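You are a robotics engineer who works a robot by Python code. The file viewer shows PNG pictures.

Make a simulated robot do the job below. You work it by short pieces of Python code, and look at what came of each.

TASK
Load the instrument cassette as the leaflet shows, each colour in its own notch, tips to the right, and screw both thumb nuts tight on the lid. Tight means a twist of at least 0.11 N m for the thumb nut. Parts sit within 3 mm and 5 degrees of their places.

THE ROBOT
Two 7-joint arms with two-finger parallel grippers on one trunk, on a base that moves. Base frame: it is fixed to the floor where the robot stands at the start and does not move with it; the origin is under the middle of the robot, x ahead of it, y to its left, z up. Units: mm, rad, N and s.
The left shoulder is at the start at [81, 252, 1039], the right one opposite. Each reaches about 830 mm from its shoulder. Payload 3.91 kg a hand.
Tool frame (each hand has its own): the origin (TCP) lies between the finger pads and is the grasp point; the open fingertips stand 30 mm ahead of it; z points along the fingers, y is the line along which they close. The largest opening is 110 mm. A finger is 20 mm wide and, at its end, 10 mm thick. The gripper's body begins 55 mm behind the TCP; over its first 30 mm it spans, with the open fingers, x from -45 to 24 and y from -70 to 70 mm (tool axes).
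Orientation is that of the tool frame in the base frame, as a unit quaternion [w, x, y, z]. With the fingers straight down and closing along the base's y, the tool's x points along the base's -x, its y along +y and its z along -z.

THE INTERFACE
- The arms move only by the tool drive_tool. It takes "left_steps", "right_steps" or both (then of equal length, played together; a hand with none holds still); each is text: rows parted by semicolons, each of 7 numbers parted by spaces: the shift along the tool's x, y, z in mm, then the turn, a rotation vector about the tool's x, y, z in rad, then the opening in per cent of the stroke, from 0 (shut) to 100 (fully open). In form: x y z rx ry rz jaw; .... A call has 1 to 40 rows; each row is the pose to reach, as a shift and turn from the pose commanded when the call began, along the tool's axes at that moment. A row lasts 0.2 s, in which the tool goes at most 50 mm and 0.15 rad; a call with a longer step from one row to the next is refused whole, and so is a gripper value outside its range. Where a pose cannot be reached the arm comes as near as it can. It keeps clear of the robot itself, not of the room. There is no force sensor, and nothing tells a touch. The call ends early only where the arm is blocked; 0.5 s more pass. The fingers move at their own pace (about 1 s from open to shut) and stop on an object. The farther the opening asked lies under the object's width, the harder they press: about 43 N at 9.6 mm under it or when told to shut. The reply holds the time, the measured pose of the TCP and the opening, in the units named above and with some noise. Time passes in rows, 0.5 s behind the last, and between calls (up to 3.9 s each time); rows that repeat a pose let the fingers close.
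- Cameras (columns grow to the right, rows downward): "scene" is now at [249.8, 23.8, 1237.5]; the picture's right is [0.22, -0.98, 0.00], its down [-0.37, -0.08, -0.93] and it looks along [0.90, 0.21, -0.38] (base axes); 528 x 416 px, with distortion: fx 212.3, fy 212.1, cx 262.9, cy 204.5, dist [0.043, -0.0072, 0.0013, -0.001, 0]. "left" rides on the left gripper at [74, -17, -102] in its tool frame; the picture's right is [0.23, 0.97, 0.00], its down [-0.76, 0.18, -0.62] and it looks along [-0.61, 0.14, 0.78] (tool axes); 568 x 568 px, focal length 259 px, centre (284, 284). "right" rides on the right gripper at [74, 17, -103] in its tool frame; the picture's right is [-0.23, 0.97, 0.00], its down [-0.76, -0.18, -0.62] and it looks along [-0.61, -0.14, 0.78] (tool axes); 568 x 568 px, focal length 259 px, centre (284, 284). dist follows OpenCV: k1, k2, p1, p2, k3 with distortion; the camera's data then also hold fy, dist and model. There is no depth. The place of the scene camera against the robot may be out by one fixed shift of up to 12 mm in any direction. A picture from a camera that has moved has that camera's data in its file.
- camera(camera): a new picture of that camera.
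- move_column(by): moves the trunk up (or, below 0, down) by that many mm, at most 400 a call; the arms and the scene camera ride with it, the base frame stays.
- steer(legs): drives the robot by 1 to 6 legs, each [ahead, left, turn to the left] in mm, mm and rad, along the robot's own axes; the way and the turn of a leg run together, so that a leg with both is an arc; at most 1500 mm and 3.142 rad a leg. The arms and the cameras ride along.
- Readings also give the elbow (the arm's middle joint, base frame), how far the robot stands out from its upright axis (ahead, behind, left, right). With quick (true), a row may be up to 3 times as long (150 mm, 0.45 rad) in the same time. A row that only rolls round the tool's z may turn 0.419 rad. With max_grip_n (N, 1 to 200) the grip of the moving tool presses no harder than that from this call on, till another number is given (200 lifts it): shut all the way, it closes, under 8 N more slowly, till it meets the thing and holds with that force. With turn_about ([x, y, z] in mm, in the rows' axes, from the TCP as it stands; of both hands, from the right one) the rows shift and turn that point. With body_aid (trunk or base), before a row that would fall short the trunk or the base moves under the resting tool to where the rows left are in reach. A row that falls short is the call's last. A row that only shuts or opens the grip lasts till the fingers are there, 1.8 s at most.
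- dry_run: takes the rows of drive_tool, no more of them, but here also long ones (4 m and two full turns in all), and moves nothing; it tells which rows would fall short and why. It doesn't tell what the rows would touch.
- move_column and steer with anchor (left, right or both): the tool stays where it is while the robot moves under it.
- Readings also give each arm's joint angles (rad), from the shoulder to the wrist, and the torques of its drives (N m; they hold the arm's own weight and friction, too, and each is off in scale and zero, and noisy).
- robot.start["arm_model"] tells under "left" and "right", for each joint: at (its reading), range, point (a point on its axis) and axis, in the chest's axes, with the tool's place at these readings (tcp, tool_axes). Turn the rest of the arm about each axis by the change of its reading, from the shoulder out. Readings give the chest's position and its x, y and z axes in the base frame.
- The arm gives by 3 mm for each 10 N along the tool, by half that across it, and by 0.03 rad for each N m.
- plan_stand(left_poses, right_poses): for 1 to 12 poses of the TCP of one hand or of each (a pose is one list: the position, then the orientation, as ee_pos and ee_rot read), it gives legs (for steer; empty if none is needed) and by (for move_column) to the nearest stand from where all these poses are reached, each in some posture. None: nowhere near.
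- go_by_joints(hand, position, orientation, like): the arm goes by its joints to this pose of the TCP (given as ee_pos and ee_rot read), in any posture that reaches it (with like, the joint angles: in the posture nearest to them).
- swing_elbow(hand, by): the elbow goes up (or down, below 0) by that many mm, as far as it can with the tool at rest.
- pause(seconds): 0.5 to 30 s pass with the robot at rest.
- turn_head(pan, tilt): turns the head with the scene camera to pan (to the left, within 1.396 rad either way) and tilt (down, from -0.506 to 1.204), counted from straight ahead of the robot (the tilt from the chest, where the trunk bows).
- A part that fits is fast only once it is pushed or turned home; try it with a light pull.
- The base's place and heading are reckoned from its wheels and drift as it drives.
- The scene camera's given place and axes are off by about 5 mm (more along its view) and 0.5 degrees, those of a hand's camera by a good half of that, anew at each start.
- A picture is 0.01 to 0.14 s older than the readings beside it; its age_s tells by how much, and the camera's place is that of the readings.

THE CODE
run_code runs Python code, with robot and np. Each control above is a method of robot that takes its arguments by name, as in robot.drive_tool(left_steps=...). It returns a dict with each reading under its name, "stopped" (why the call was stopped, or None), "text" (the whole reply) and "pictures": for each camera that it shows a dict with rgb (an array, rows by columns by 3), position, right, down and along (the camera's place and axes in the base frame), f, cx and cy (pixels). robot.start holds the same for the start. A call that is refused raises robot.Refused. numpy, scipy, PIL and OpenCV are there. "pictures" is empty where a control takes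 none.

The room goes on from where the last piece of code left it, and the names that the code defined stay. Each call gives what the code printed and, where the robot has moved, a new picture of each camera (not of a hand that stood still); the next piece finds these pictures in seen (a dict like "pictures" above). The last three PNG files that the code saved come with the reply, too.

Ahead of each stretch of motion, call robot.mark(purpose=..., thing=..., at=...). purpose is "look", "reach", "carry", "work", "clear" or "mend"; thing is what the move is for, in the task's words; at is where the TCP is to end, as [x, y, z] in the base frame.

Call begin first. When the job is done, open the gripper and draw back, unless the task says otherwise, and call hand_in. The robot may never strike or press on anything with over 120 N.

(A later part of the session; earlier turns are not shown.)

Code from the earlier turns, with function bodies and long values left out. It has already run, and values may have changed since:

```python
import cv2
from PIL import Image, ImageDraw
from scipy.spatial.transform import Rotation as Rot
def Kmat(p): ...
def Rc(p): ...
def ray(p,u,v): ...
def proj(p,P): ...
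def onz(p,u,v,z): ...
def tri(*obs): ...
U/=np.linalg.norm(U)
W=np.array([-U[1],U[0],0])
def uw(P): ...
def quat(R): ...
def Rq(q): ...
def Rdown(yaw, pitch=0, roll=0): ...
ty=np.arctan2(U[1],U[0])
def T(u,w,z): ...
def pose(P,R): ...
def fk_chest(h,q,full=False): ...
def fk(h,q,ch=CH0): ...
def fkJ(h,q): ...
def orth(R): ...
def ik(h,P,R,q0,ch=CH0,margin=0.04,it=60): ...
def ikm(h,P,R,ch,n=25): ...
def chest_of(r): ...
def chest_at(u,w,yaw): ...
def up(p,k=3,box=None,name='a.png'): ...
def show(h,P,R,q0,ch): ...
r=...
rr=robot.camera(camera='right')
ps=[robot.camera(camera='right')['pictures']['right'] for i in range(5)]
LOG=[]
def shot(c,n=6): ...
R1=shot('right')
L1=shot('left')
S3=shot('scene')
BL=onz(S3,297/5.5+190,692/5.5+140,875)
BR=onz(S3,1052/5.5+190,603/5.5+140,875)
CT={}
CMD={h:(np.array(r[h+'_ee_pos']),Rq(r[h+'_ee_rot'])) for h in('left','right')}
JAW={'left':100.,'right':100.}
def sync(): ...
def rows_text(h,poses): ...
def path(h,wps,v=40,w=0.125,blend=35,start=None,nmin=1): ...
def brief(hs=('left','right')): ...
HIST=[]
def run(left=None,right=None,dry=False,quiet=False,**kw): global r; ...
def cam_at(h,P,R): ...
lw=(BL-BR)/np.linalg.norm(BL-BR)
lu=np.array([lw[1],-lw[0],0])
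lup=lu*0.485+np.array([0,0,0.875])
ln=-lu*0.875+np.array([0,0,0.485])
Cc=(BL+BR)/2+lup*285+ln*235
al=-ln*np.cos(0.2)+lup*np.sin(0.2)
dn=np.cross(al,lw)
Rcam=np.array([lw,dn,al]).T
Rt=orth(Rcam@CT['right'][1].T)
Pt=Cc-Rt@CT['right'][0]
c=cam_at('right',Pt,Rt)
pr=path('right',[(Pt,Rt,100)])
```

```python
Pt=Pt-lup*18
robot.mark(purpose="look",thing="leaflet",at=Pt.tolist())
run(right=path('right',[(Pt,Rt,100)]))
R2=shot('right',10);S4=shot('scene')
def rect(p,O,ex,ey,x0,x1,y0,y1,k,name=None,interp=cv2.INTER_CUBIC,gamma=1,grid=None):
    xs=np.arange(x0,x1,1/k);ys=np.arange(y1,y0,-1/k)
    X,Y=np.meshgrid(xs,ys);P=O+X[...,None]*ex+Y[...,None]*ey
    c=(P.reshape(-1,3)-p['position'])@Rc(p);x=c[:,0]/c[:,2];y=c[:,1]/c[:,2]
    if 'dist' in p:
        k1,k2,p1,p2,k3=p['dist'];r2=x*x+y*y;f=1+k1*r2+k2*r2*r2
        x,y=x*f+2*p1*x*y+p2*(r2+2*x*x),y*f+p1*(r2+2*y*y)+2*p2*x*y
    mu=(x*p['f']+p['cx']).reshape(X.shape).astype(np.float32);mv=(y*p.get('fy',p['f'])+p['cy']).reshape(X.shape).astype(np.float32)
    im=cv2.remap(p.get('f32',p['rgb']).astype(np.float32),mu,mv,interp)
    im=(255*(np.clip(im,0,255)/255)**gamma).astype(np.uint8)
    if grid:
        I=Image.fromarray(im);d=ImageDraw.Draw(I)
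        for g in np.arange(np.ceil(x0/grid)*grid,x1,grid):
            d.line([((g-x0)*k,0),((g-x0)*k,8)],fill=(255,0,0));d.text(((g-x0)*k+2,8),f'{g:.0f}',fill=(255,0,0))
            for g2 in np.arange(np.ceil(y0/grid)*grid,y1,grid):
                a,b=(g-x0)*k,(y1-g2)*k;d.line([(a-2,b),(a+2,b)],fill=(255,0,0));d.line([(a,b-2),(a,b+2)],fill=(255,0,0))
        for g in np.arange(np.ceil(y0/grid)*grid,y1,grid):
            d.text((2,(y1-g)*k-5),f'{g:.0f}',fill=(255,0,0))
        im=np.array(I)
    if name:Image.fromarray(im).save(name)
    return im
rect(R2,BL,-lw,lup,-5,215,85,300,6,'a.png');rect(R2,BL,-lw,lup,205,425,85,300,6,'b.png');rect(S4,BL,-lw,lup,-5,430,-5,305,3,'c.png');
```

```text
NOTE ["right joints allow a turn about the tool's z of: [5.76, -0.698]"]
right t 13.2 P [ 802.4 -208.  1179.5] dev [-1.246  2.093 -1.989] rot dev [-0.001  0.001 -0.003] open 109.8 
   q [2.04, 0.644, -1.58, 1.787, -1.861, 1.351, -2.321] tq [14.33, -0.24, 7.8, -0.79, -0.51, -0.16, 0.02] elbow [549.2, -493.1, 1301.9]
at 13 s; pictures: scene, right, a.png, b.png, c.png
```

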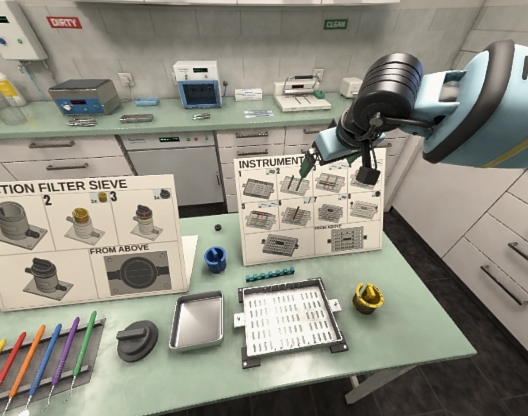

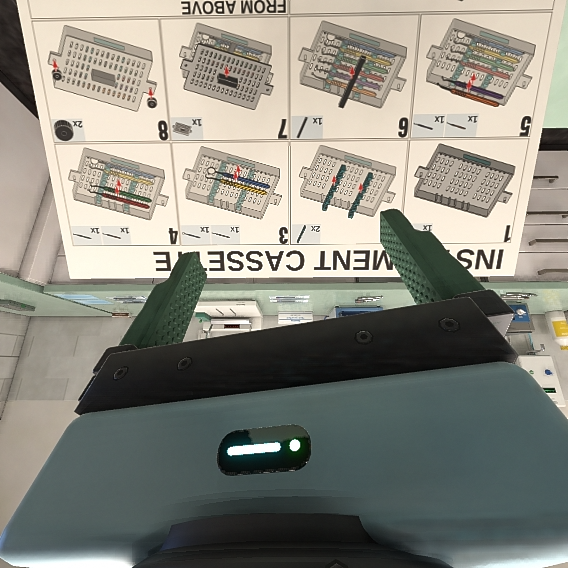

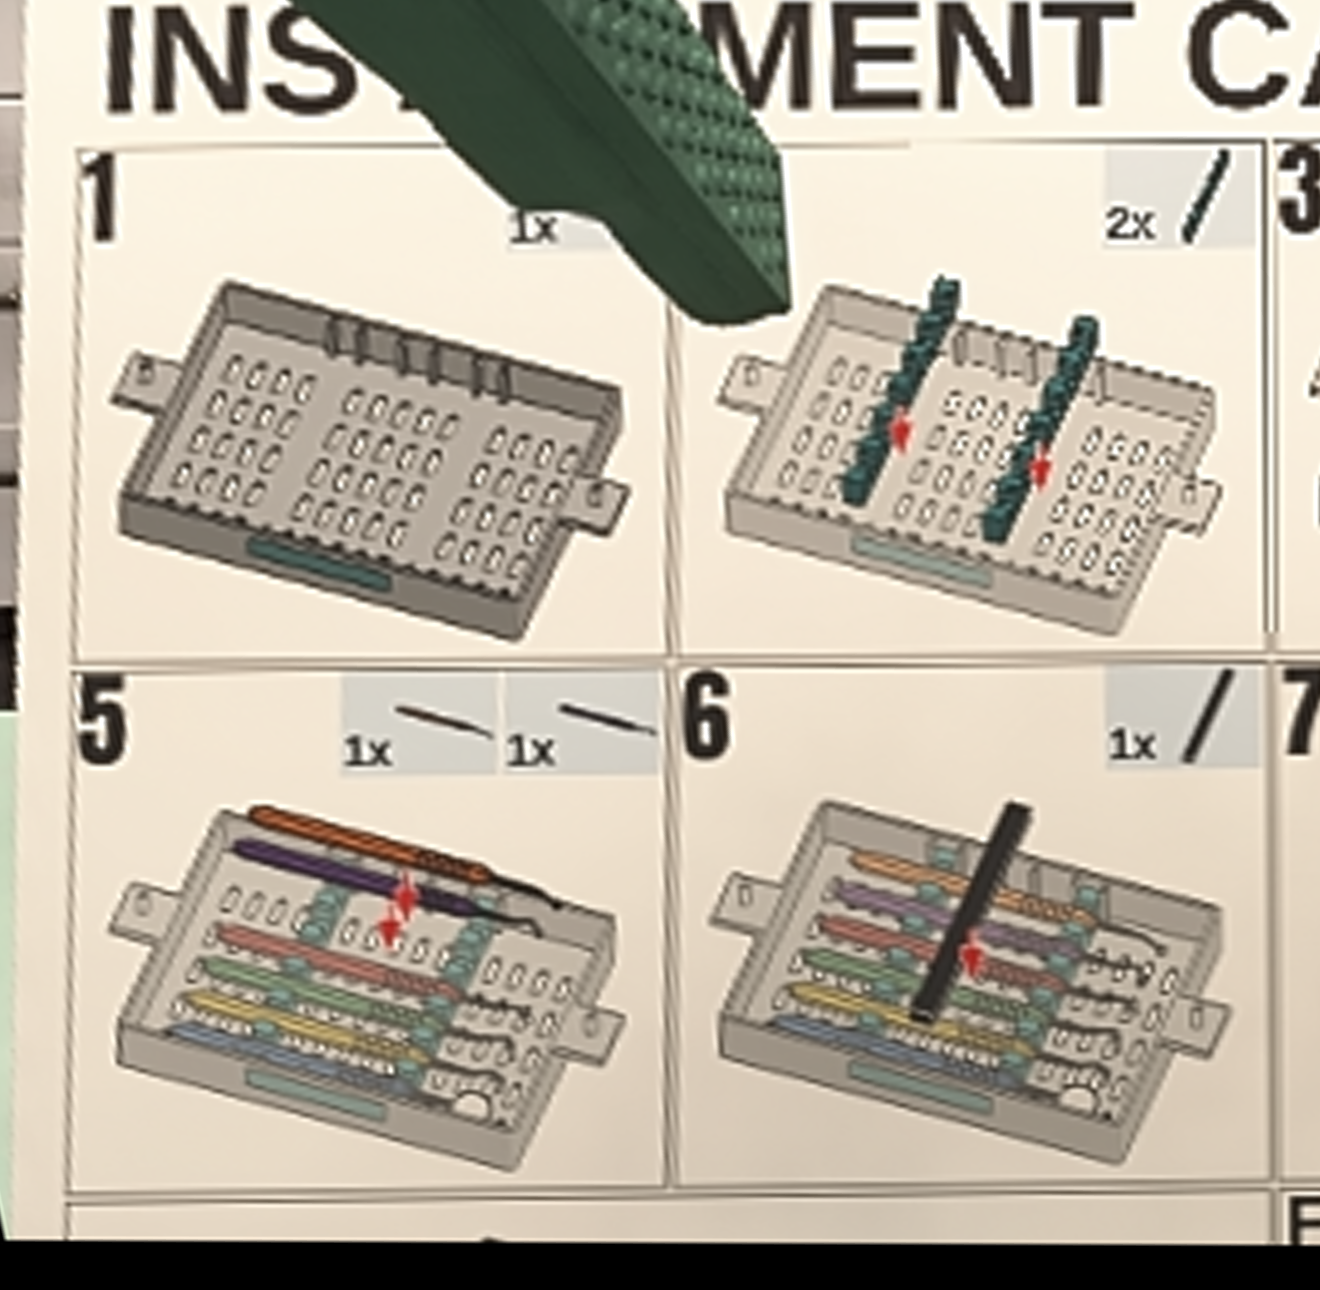

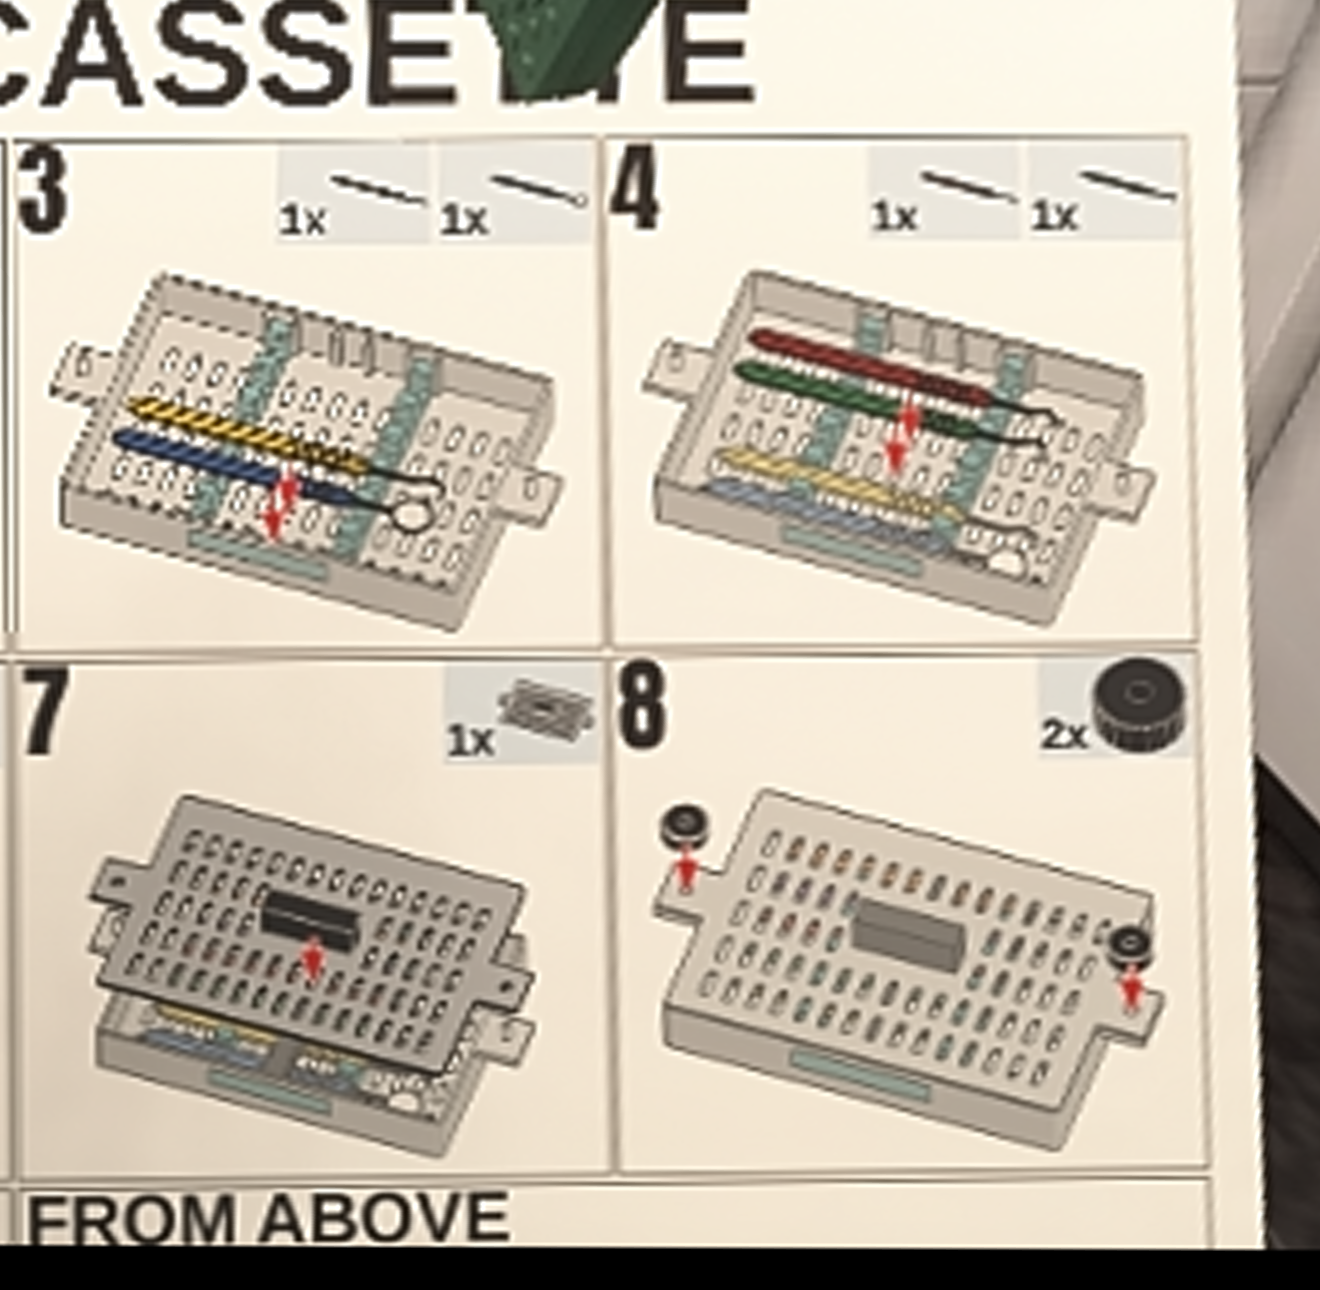

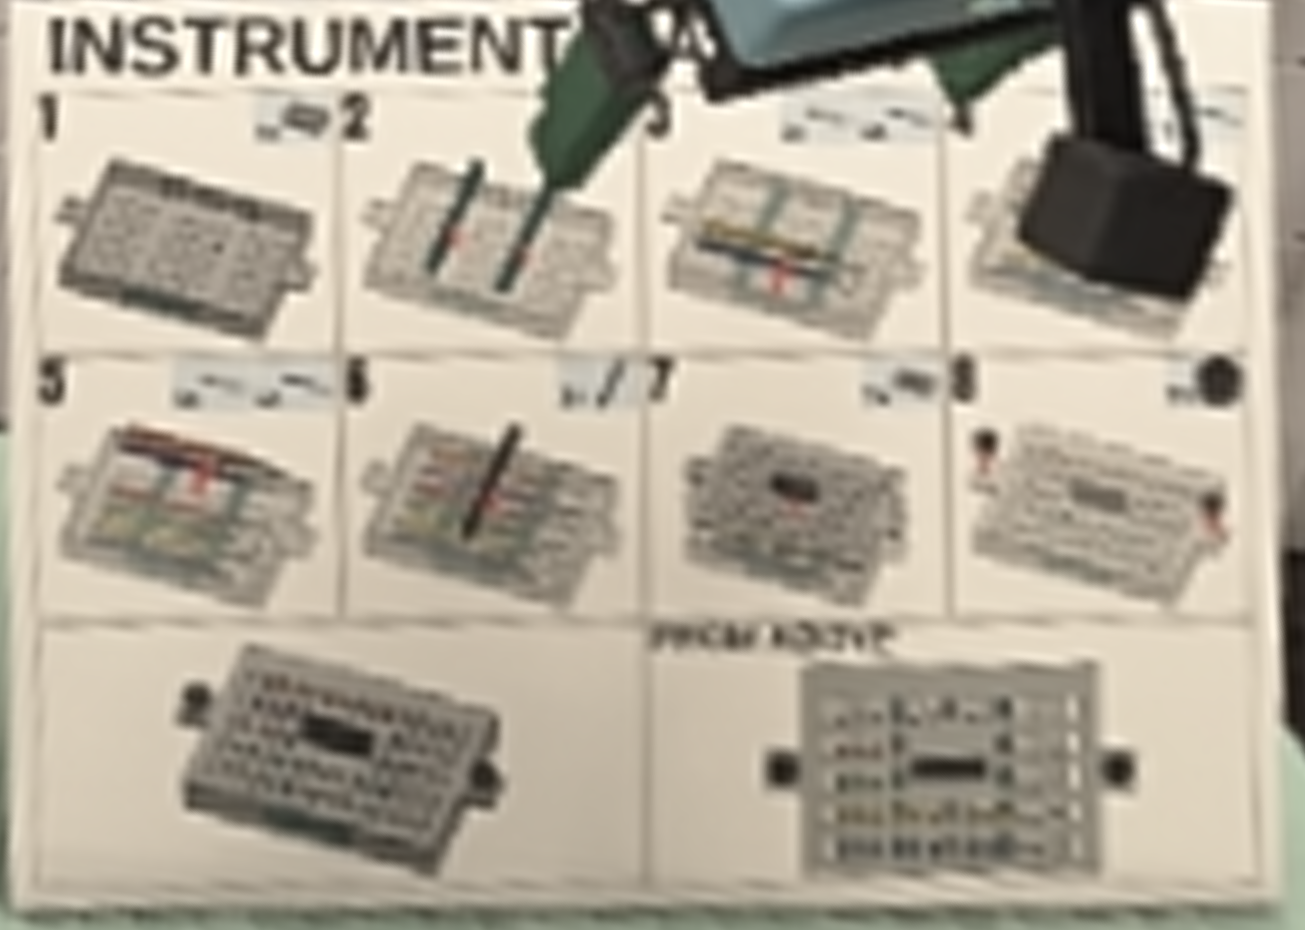

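```python
L2=shot('left',2)
for p in(S3,S4,L1,L2):print(p['position'],p['along'],p['right'])
for p in(L1,L2,R1,R2):
    h=p['cam'];rr=p['r'];Rt=Rq(rr[h+'_ee_rot']);P=np.array(rr[h+'_ee_pos'])
    Pf,Rf,_=fk(h,rr[h+'_joint angles'],chest_of(rr))
    print(h,P,'fk',Pf-P,'cam in tool',Rt.T@(p['position']-P),Rot.from_matrix(CT[h][1].T@Rt.T@Rc(p)).as_rotvec(),rr['chest position'],rr['robot x, y, heading'])
print(HIST[-1][1]['text'])
print(CMD['right'][0],'cam in cmd tool',CMD['right'][1].T@(R2['position']-CMD['right'][0]))
```

```text
[ 383.9  -67.4 1417.6] [ 0.751  0.008 -0.661] [ 0.011 -1.    -0.   ]
[ 385.1  -67.1 1416. ] [ 0.751  0.008 -0.66 ] [ 0.011 -1.     0.   ]
[ 436.3  542.1 1180.9] [ 0.575  0.24  -0.783] [-0.385  0.923  0.001]
[ 434.8  541.4 1183.1] [ 0.576  0.238 -0.782] [-0.382  0.924 -0.   ]
left [ 505.8  570.6 1080.7] fk [-0.187 -1.432 -0.391] cam in tool [  73.256  -16.616 -100.2  ] [-0.  0. -0.] [249.0, -69.9, 1242.3] [244.2, -67.4, 0.008]
left [ 505.   570.5 1080.7] fk [-0.174 -0.061  0.017] cam in tool [  74.045  -17.092 -102.4  ] [-0.001 -0.003  0.002] [249.8, -68.6, 1241.5] [244.5, -67.4, 0.008]
right [ 607.8  -25.  1162.8] fk [-0.155 -1.234 -0.527] cam in tool [  73.824   15.087 -100.2  ] [-0. -0.  0.] [249.0, -69.9, 1242.3] [244.2, -67.4, 0.008]
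right [ 802.4 -208.  1179.5] fk [ 0.317 -0.978  0.367] cam in tool [  74.164   14.195 -101.319] [-0.002 -0.     0.001] [249.8, -68.6, 1241.5] [244.5, -67.4, 0.008]
time: 13.2
left_ee_pos: [505.0, 570.5, 1080.7]
left_ee_rot: [0.0, -0.083, 0.997, 0.0]
left_opening: 110.1
left_joint angles: [1.183, 1.899, -1.049, 1.754, 1.744, -1.47, 0.052]
left_joint torques: [2.76, 10.72, 8.45, -0.91, -0.19, -0.04, 0.03]
left_elbow: [200.7, 506.9, 1295.8]
right_ee_pos: [802.4, -208.0, 1179.5]
right_ee_rot: [0.291, -0.179, 0.94, -0.013]
right_opening: 109.8
right_joint angles: [2.04, 0.644, -1.58, 1.787, -1.861, 1.351, -2.321]
right_joint torques: [14.33, -0.24, 7.8, -0.79, -0.51, -0.16, 0.02]
right_elbow: [549.2, -493.1, 1301.9]
right joints allow a turn about the tool's z of: [5.76, -0.698]
trunk travel left (down, up): [-491.0, 24.0]
robot x, y, heading: [244.5, -67.4, 0.008]
stands out: [601.0, 280.0, 707.0, 492.0]
chest position: [249.8, -68.6, 1241.5]
chest axes: [[0.9735, 0.0106, -0.2284], [-0.0109, 0.9999, 0.0], [0.2284, 0.0025, 0.9736]]
head pan, tilt: [0.0, 0.721]
[ 803.646 -210.093 1181.489] cam in cmd tool [  75.277   17.208 -100.272]
at 13 s; pictures: none, as the robot has not moved
```

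```python
def cR1(x,y):return (R1,x/4+90-0.375,y/4+20-0.375)
def cS3(x,y):return (S3,x/5.5+190-0.41,y/5.5+140-0.41)
for n,a,b in[('rimFL',(668,157),(318,1184)),('rimFR',(92,470),(832,1097)),('rimBR',(362,842),(714,758)),('rimBL',(836,651),(293,816)),('scrFL',(682,108),(304,1226)),('scrFR',(80,440),(848,1130)),('scrBL',(863,649),(277,824)),('studLtop',(810,421),(268,975)),('studRtop',(188,706),(803,902)),('toothL',(838,750),(316,750)),('toothR',(552,875),(561,707))]:
    X,e=tri(cR1(*a),cS3(*b));print(n,X,uw(X),e)
O0=np.zeros(3)
rect(R1,np.array([0,0,877.]),-W,U,60,380,470,740,4,'a.png',grid=20,gamma=1.5);rect(S4,np.array([0,0,877.]),-W,U,60,380,470,740,4,'b.png',grid=20,gamma=1.5);
```

```text
rimFL [511.972 -35.061 899.336] [ 500.352 -113.986  899.336] [0.3, 0.3]
rimFR [ 544.208 -233.113  893.639] [ 501.502 -314.641  893.639] [0.1, 0.1]
rimBR [ 685.657 -214.454  888.617] [ 644.134 -318.13   888.617] [3.2, 3.2]
rimBL [642.212 -15.04  916.419] [ 632.121 -114.393  916.419] [0.4, 0.4]
scrFL [502.501 -29.723 885.977] [ 491.822 -107.245  885.977] [0.1, 0.1]
scrFR [ 536.628 -239.857  880.853] [ 492.969 -320.129  880.853] [0.5, 0.5]
scrBL [650.887  -5.714 892.419] [ 642.136 -106.524  892.419] [0.0, 0.0]
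studLtop [577.479 -10.48  913.308] [568.877 -99.855 913.308] [0.1, 0.1]
studRtop [ 614.569 -238.027  904.189] [ 570.252 -330.401  904.189] [1.1, 1.1]
toothL [680.81  -21.382 904.067] [ 669.27  -126.64   904.067] [1.2, 1.2]
toothR [ 712.2   -142.959  892.377] [ 681.437 -251.613  892.377] [1.1, 1.1]
at 13 s; pictures: a.png, b.png
```

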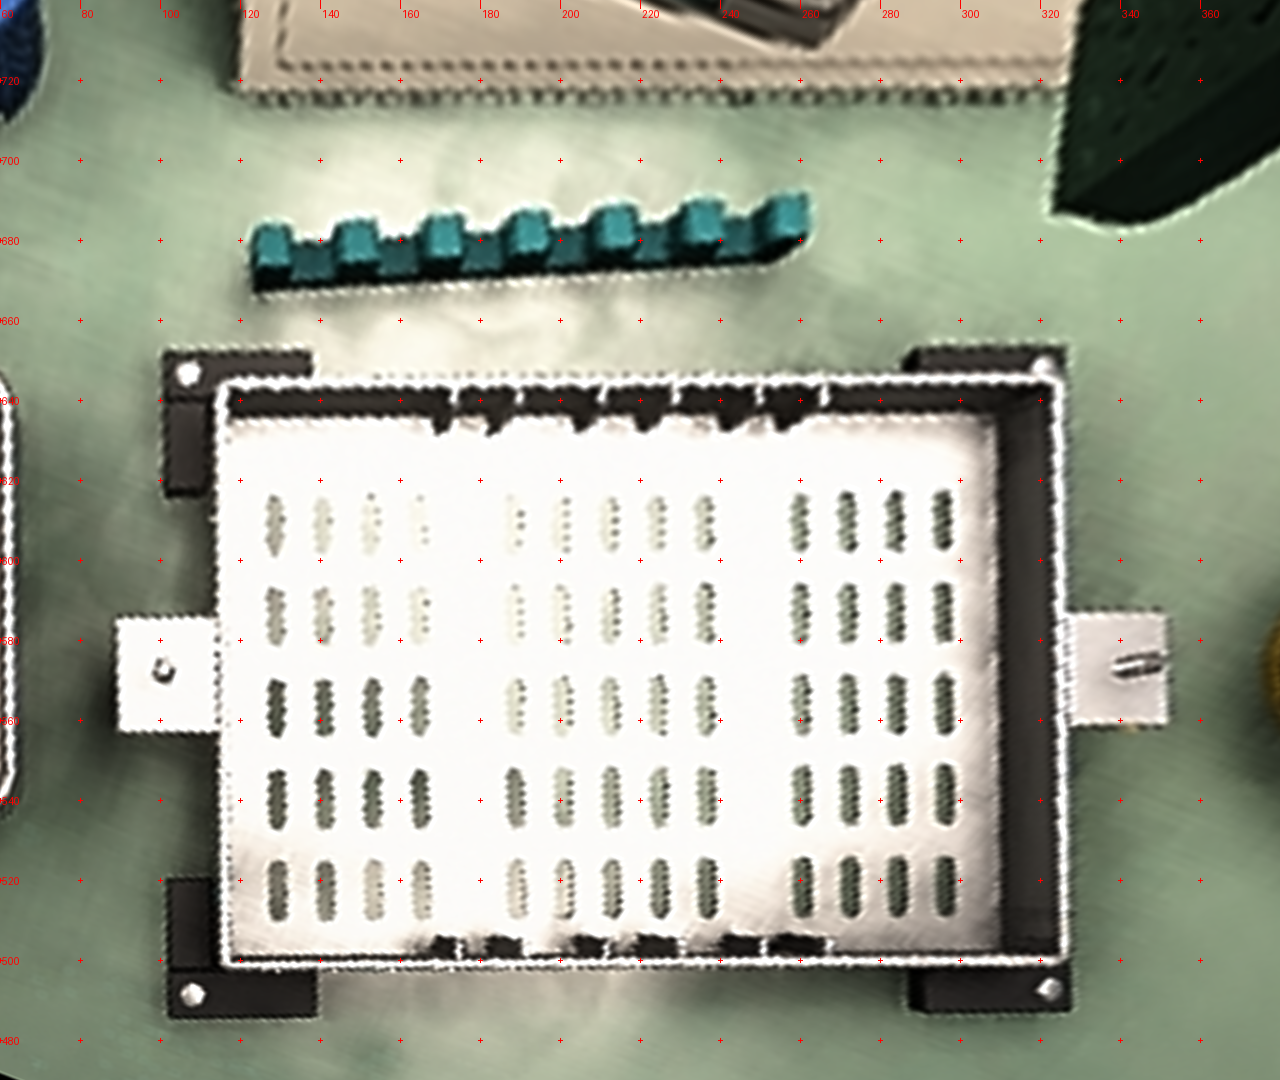

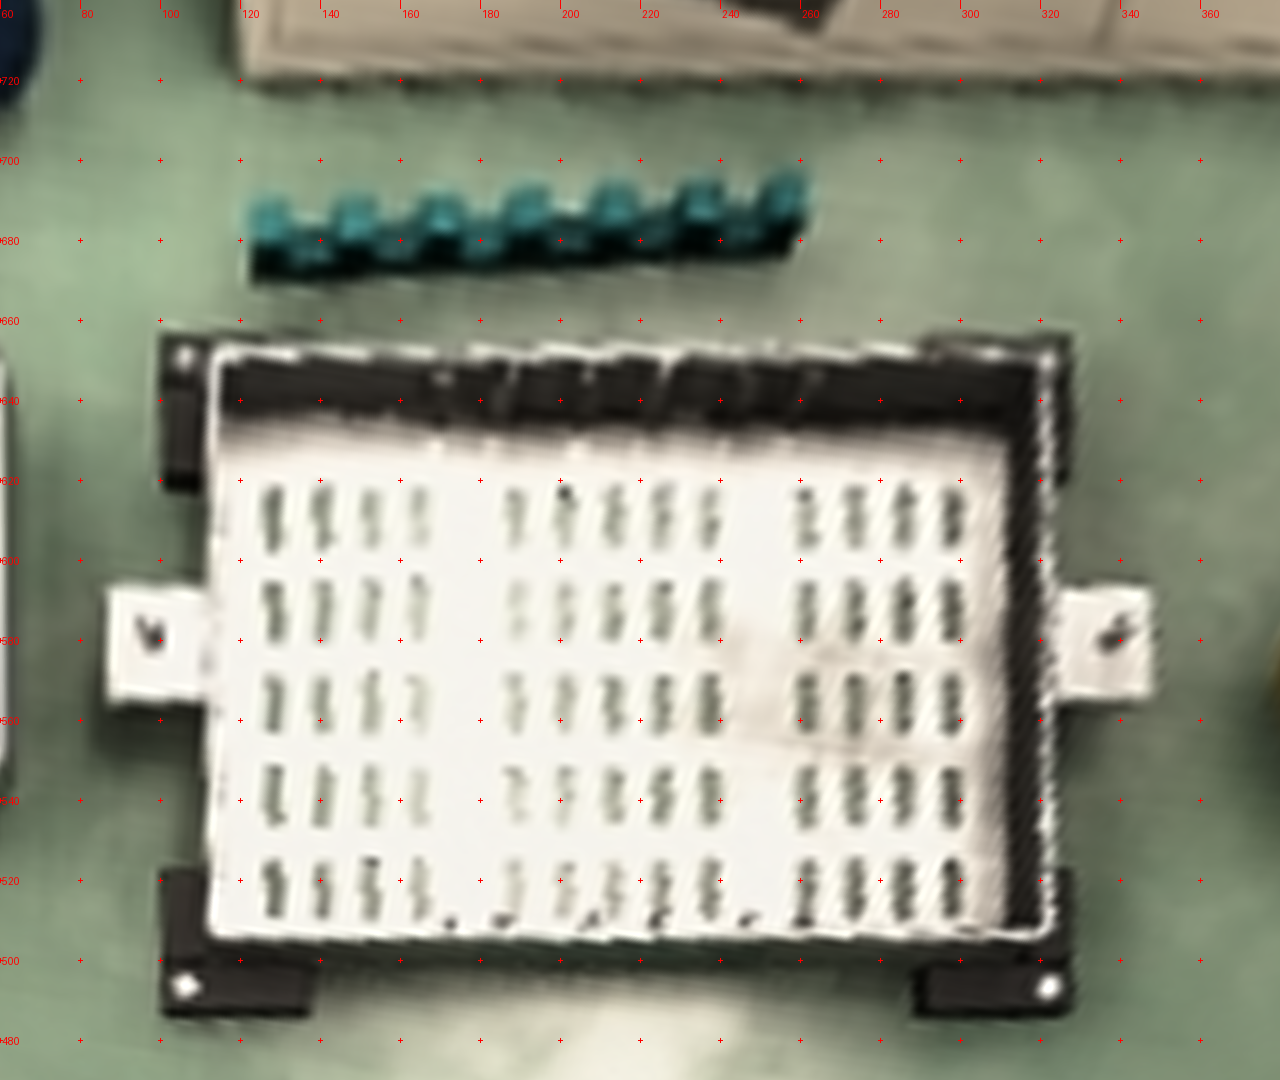

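```python
rect(R2,BL,-lw,lup,110,205,100,170,14,'a.png',interp=cv2.INTER_LANCZOS4);rect(R2,BL,-lw,lup,8,103,100,170,14,'b.png',interp=cv2.INTER_LANCZOS4);rect(R2,BL,-lw,lup,308,403,190,260,14,'c.png',interp=cv2.INTER_LANCZOS4);
```

```text
at 13 s; pictures: a.png, b.png, c.png
```

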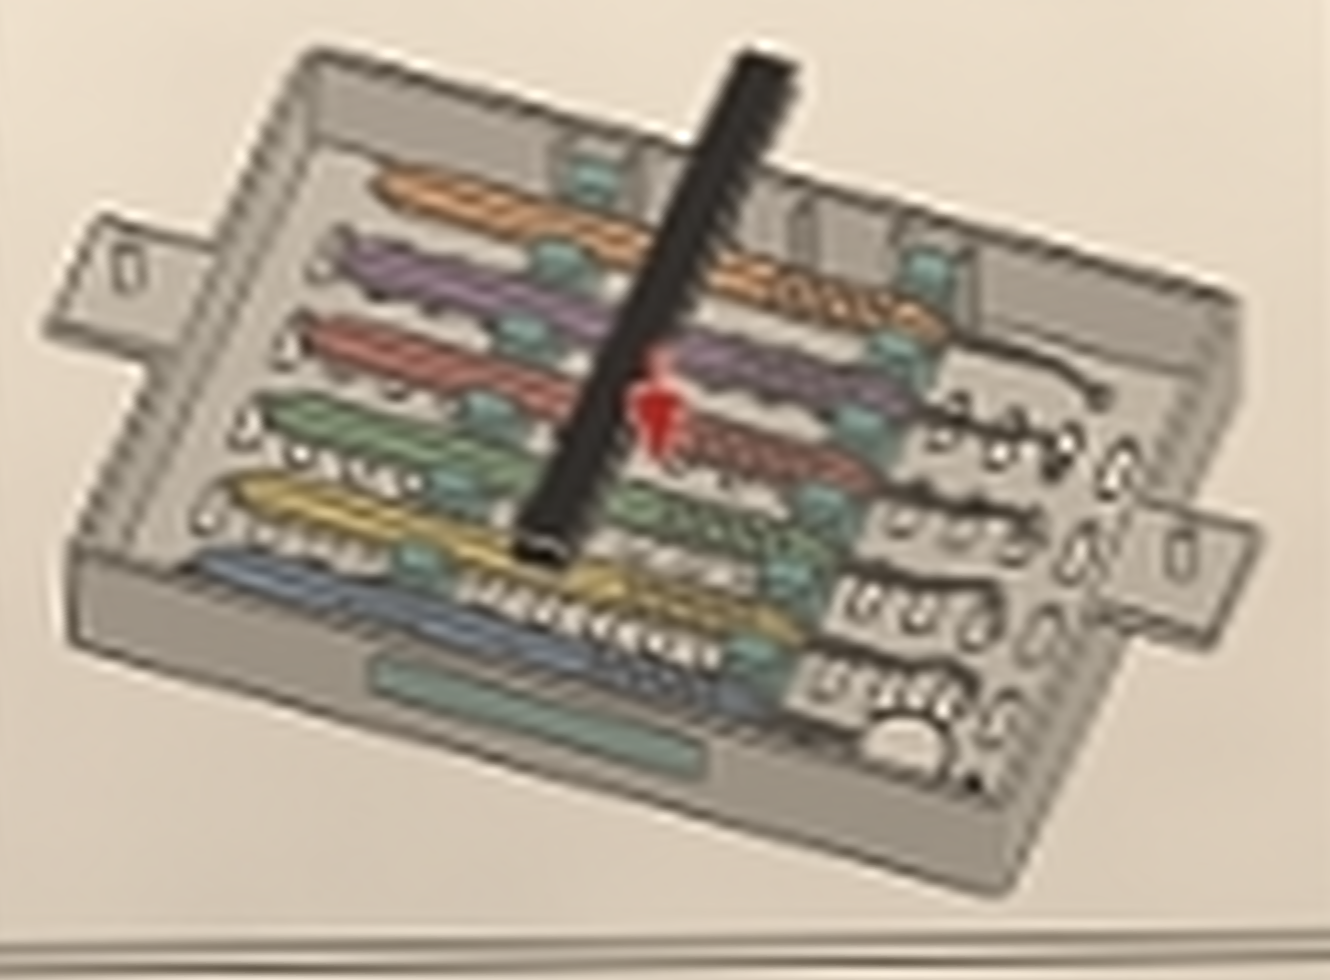

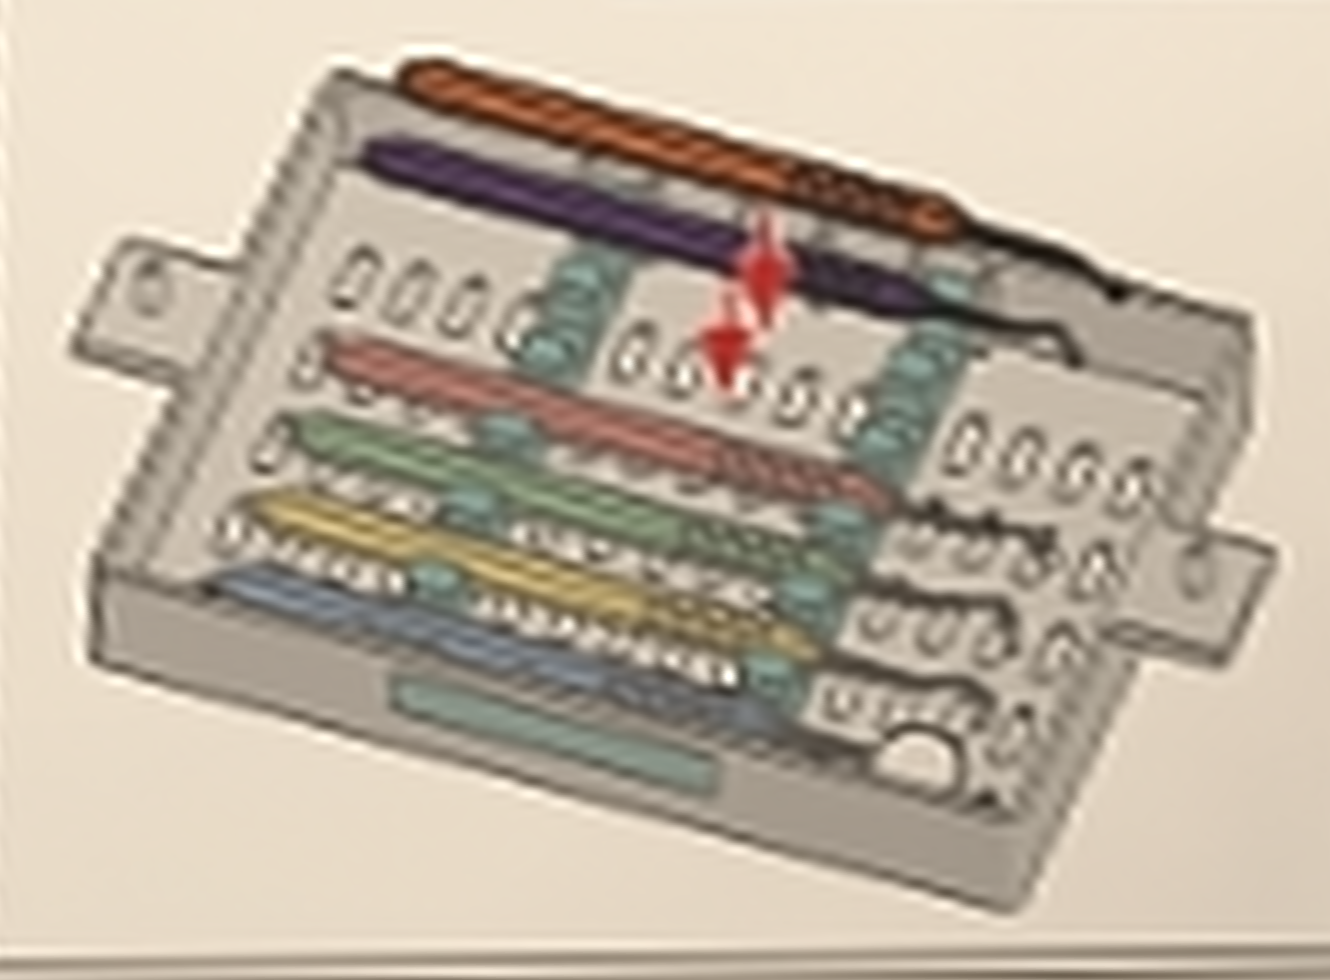

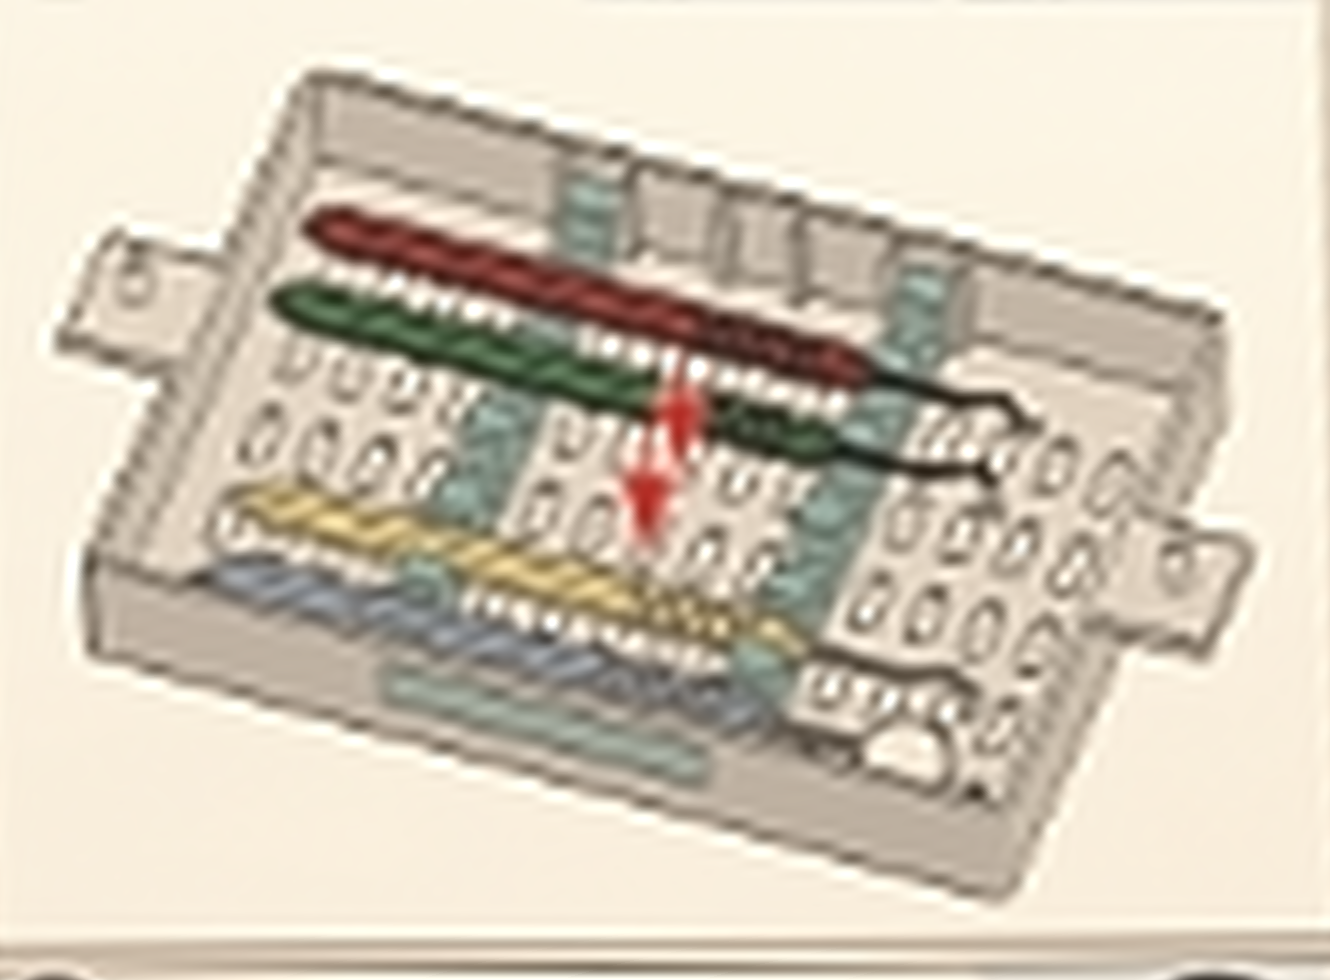

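```python
Pg=T(676.5,-190,965);Rg=Rdown(ty+0.06-np.pi/2)
pr=path('right',[(T(690,-215,1060),Rdown(ty-0.9,0.1),55),(Pg,Rg,32)],w=0.14)
run(right=pr,dry=True)
robot.mark(purpose="reach",thing="rack behind the cassette",at=Pg.tolist())
run(right=pr)
R3=shot('right');S5=shot('scene')
up(R3,2.4,(0,0,568,400),'a.png')
rect(R3,np.array([0,0,877.]),-W,U,60,380,470,740,4,'b.png',grid=20,gamma=1.5);
```

```text
15 rows: every row is in reach
NOTE ["right joints allow a turn about the tool's z of: [3.491, -2.443]"]
right t 17.2 P [696.2 -84.  965.5] dev [-1.573 -1.145  0.5  ] rot dev [ 0.002 -0.001  0.003] open 35.3 
   q [1.646, 0.262, -1.613, 1.58, -1.723, 1.489, -0.45] tq [15.72, -0.87, 8.07, 0.94, 0.02, -0.03, -0.06] elbow [595.6, -375.0, 1182.2]
at 17 s; pictures: scene, right, a.png, b.png
```

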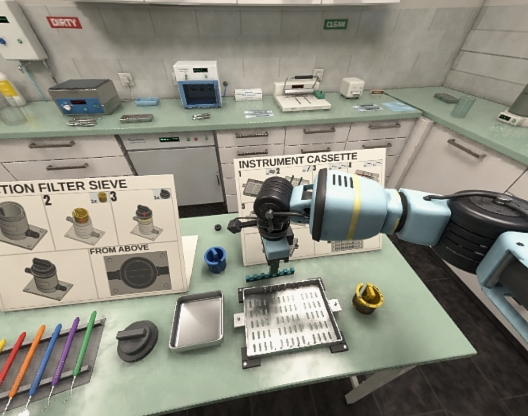

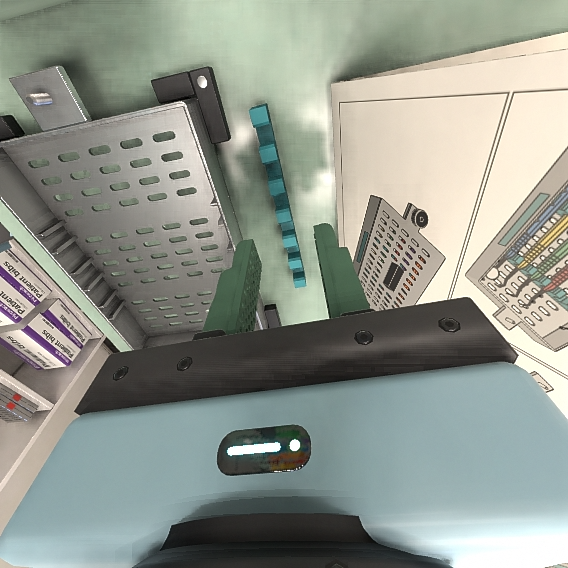

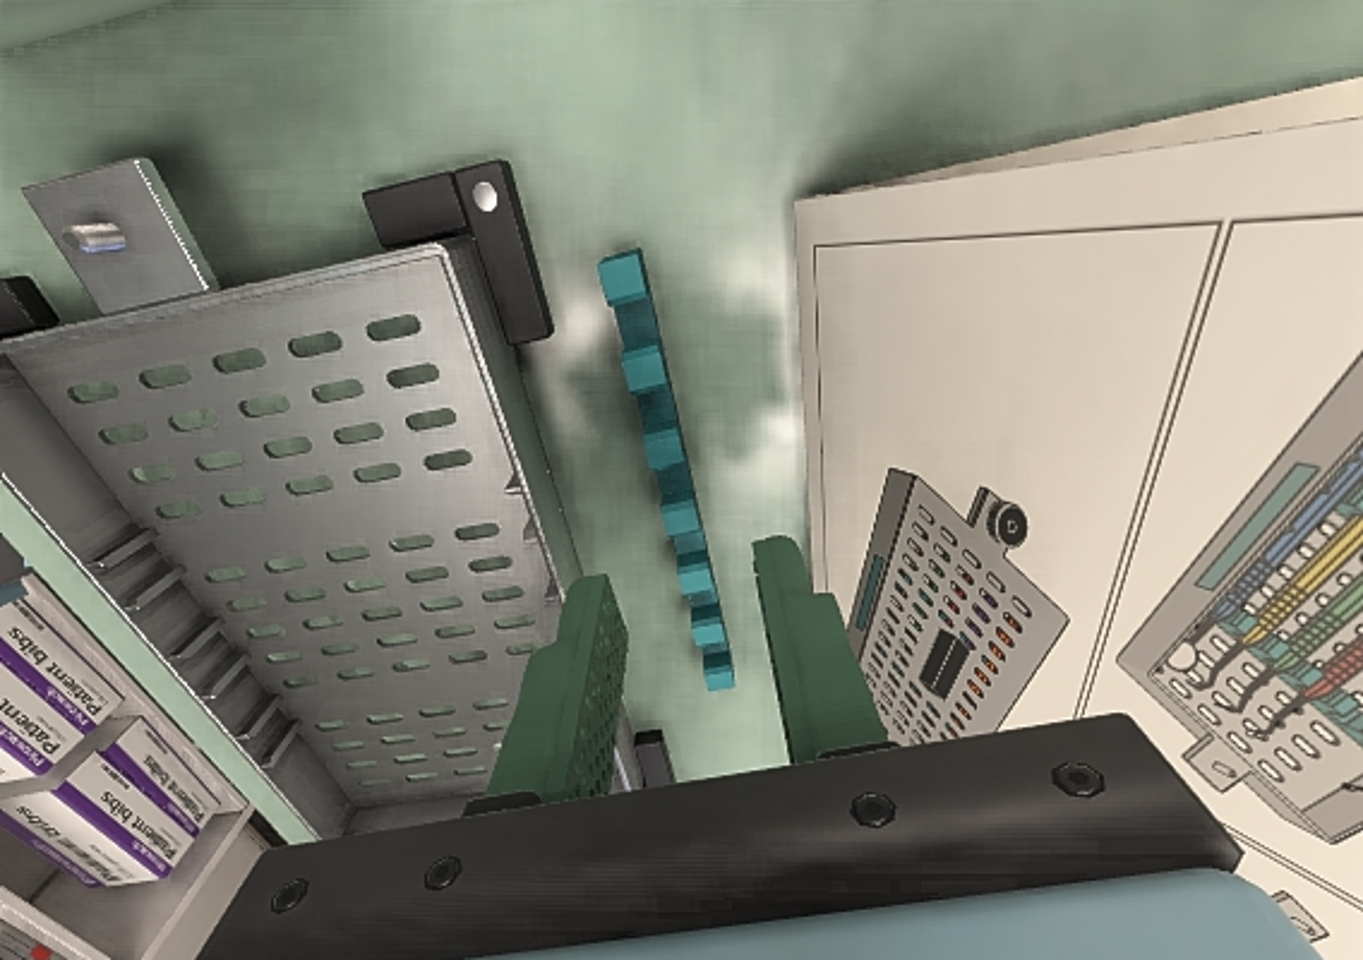

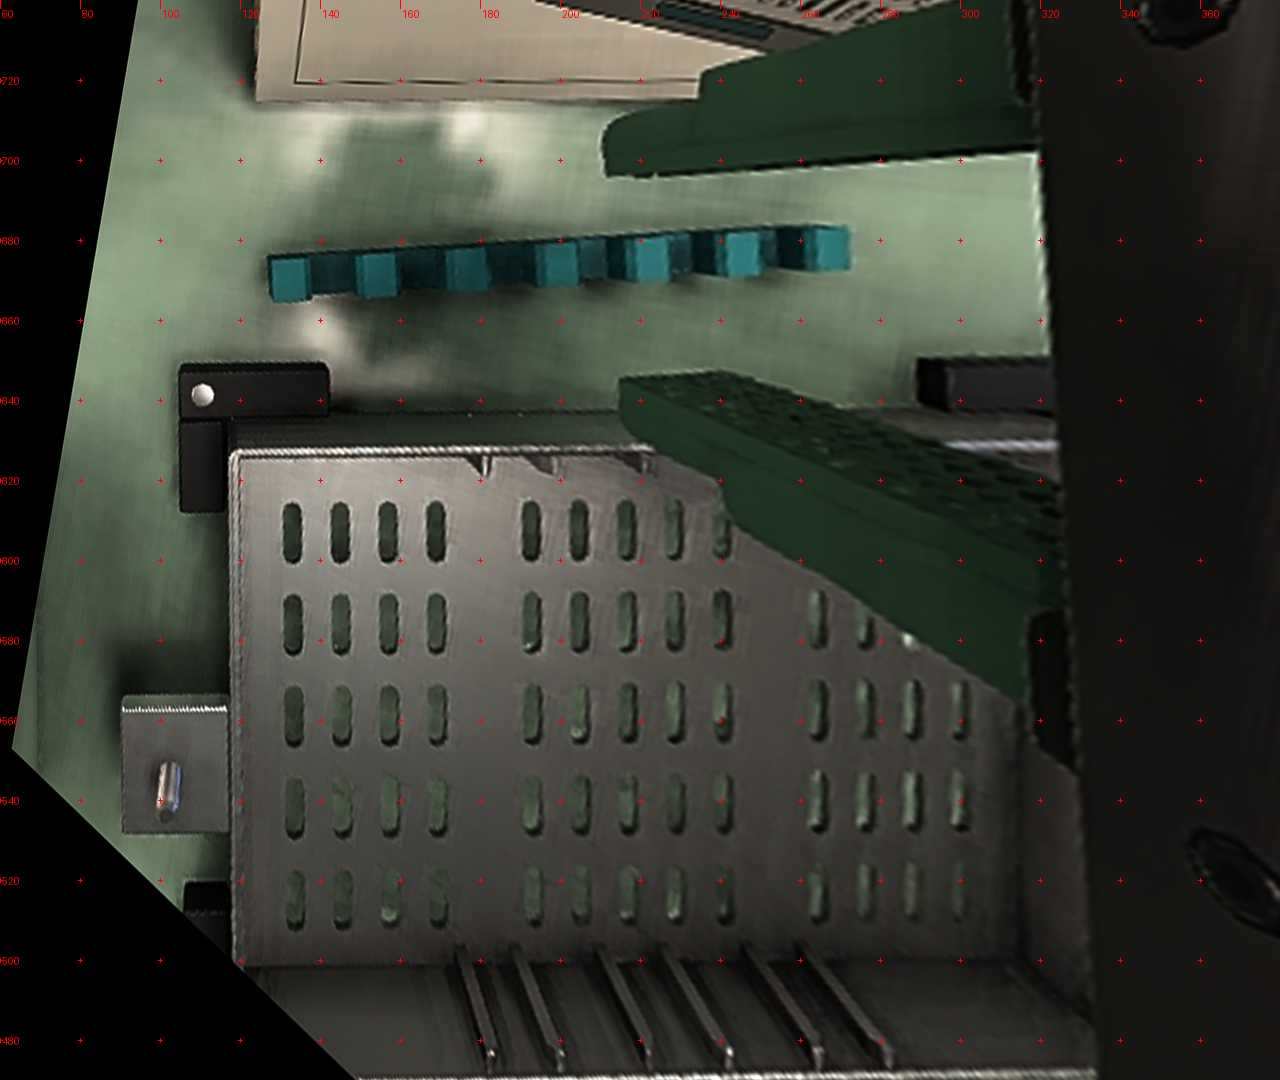

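```python
def camT(h):
    t,R=CT[h];return dict(position=t,right=R[:,0],down=R[:,1],along=R[:,2],f=258.6,cx=284.,cy=284.)
def overlay(p,cam,polys,box,k,name=None,gamma=1.0,pts=None,col=(255,0,0)):
    a=p.get('f32',p['rgb']).astype(np.float32)[box[1]:box[3],box[0]:box[2]]
    a=cv2.resize(a,None,fx=k,fy=k,interpolation=cv2.INTER_CUBIC);a=(255*(np.clip(a,0,255)/255)**gamma).astype(np.uint8)
    I=Image.fromarray(a);d=ImageDraw.Draw(I)
    f=lambda uv:((uv[0]-box[0]+.5)*k-.5,(uv[1]-box[1]+.5)*k-.5)
    for pl in polys:
        uv=[f(x) for x in proj(cam,pl)]
        if len(uv)>1:d.line(uv,fill=col,width=1)
        else:
            x,y=uv[0];d.line([(x-4,y),(x+4,y)],fill=col);d.line([(x,y-4),(x,y+4)],fill=col)
    if name:I.save(name)
    return I
def fingerpoly(o):
    out=[]
    for s in(1,-1):
        y=s*o/2
        out.append([(10,y,-30),(10,y,30),(-10,y,30),(-10,y,-30)]);out.append([(10,y,30),(10,y+s*10,30),(10,y+s*10,0)])
    return out
CT['right']=(np.array([74,17,-103.]),CT['right'][1]);CT['left']=(np.array([74,-17,-102.]),CT['left'][1])
overlay(R3,camT('right'),fingerpoly(35.3),(195,205,385,345),7,'a.png',gamma=0.7)
A=overlay(R1,camT('right'),fingerpoly(109.8),(130,235,225,345),7,gamma=0.7);B=overlay(R1,camT('right'),fingerpoly(109.8),(365,195,460,305),7,gamma=0.7)
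Image.fromarray(np.hstack([A,B])).save('b.png')
A=overlay(L1,camT('left'),fingerpoly(110.1),(110,185,205,295),7,gamma=0.7);B=overlay(L1,camT('left'),fingerpoly(110.1),(350,230,445,340),7,gamma=0.7)
Image.fromarray(np.hstack([A,B])).save('c.png')
```

```text
at 17 s; pictures: a.png, b.png, c.png
```

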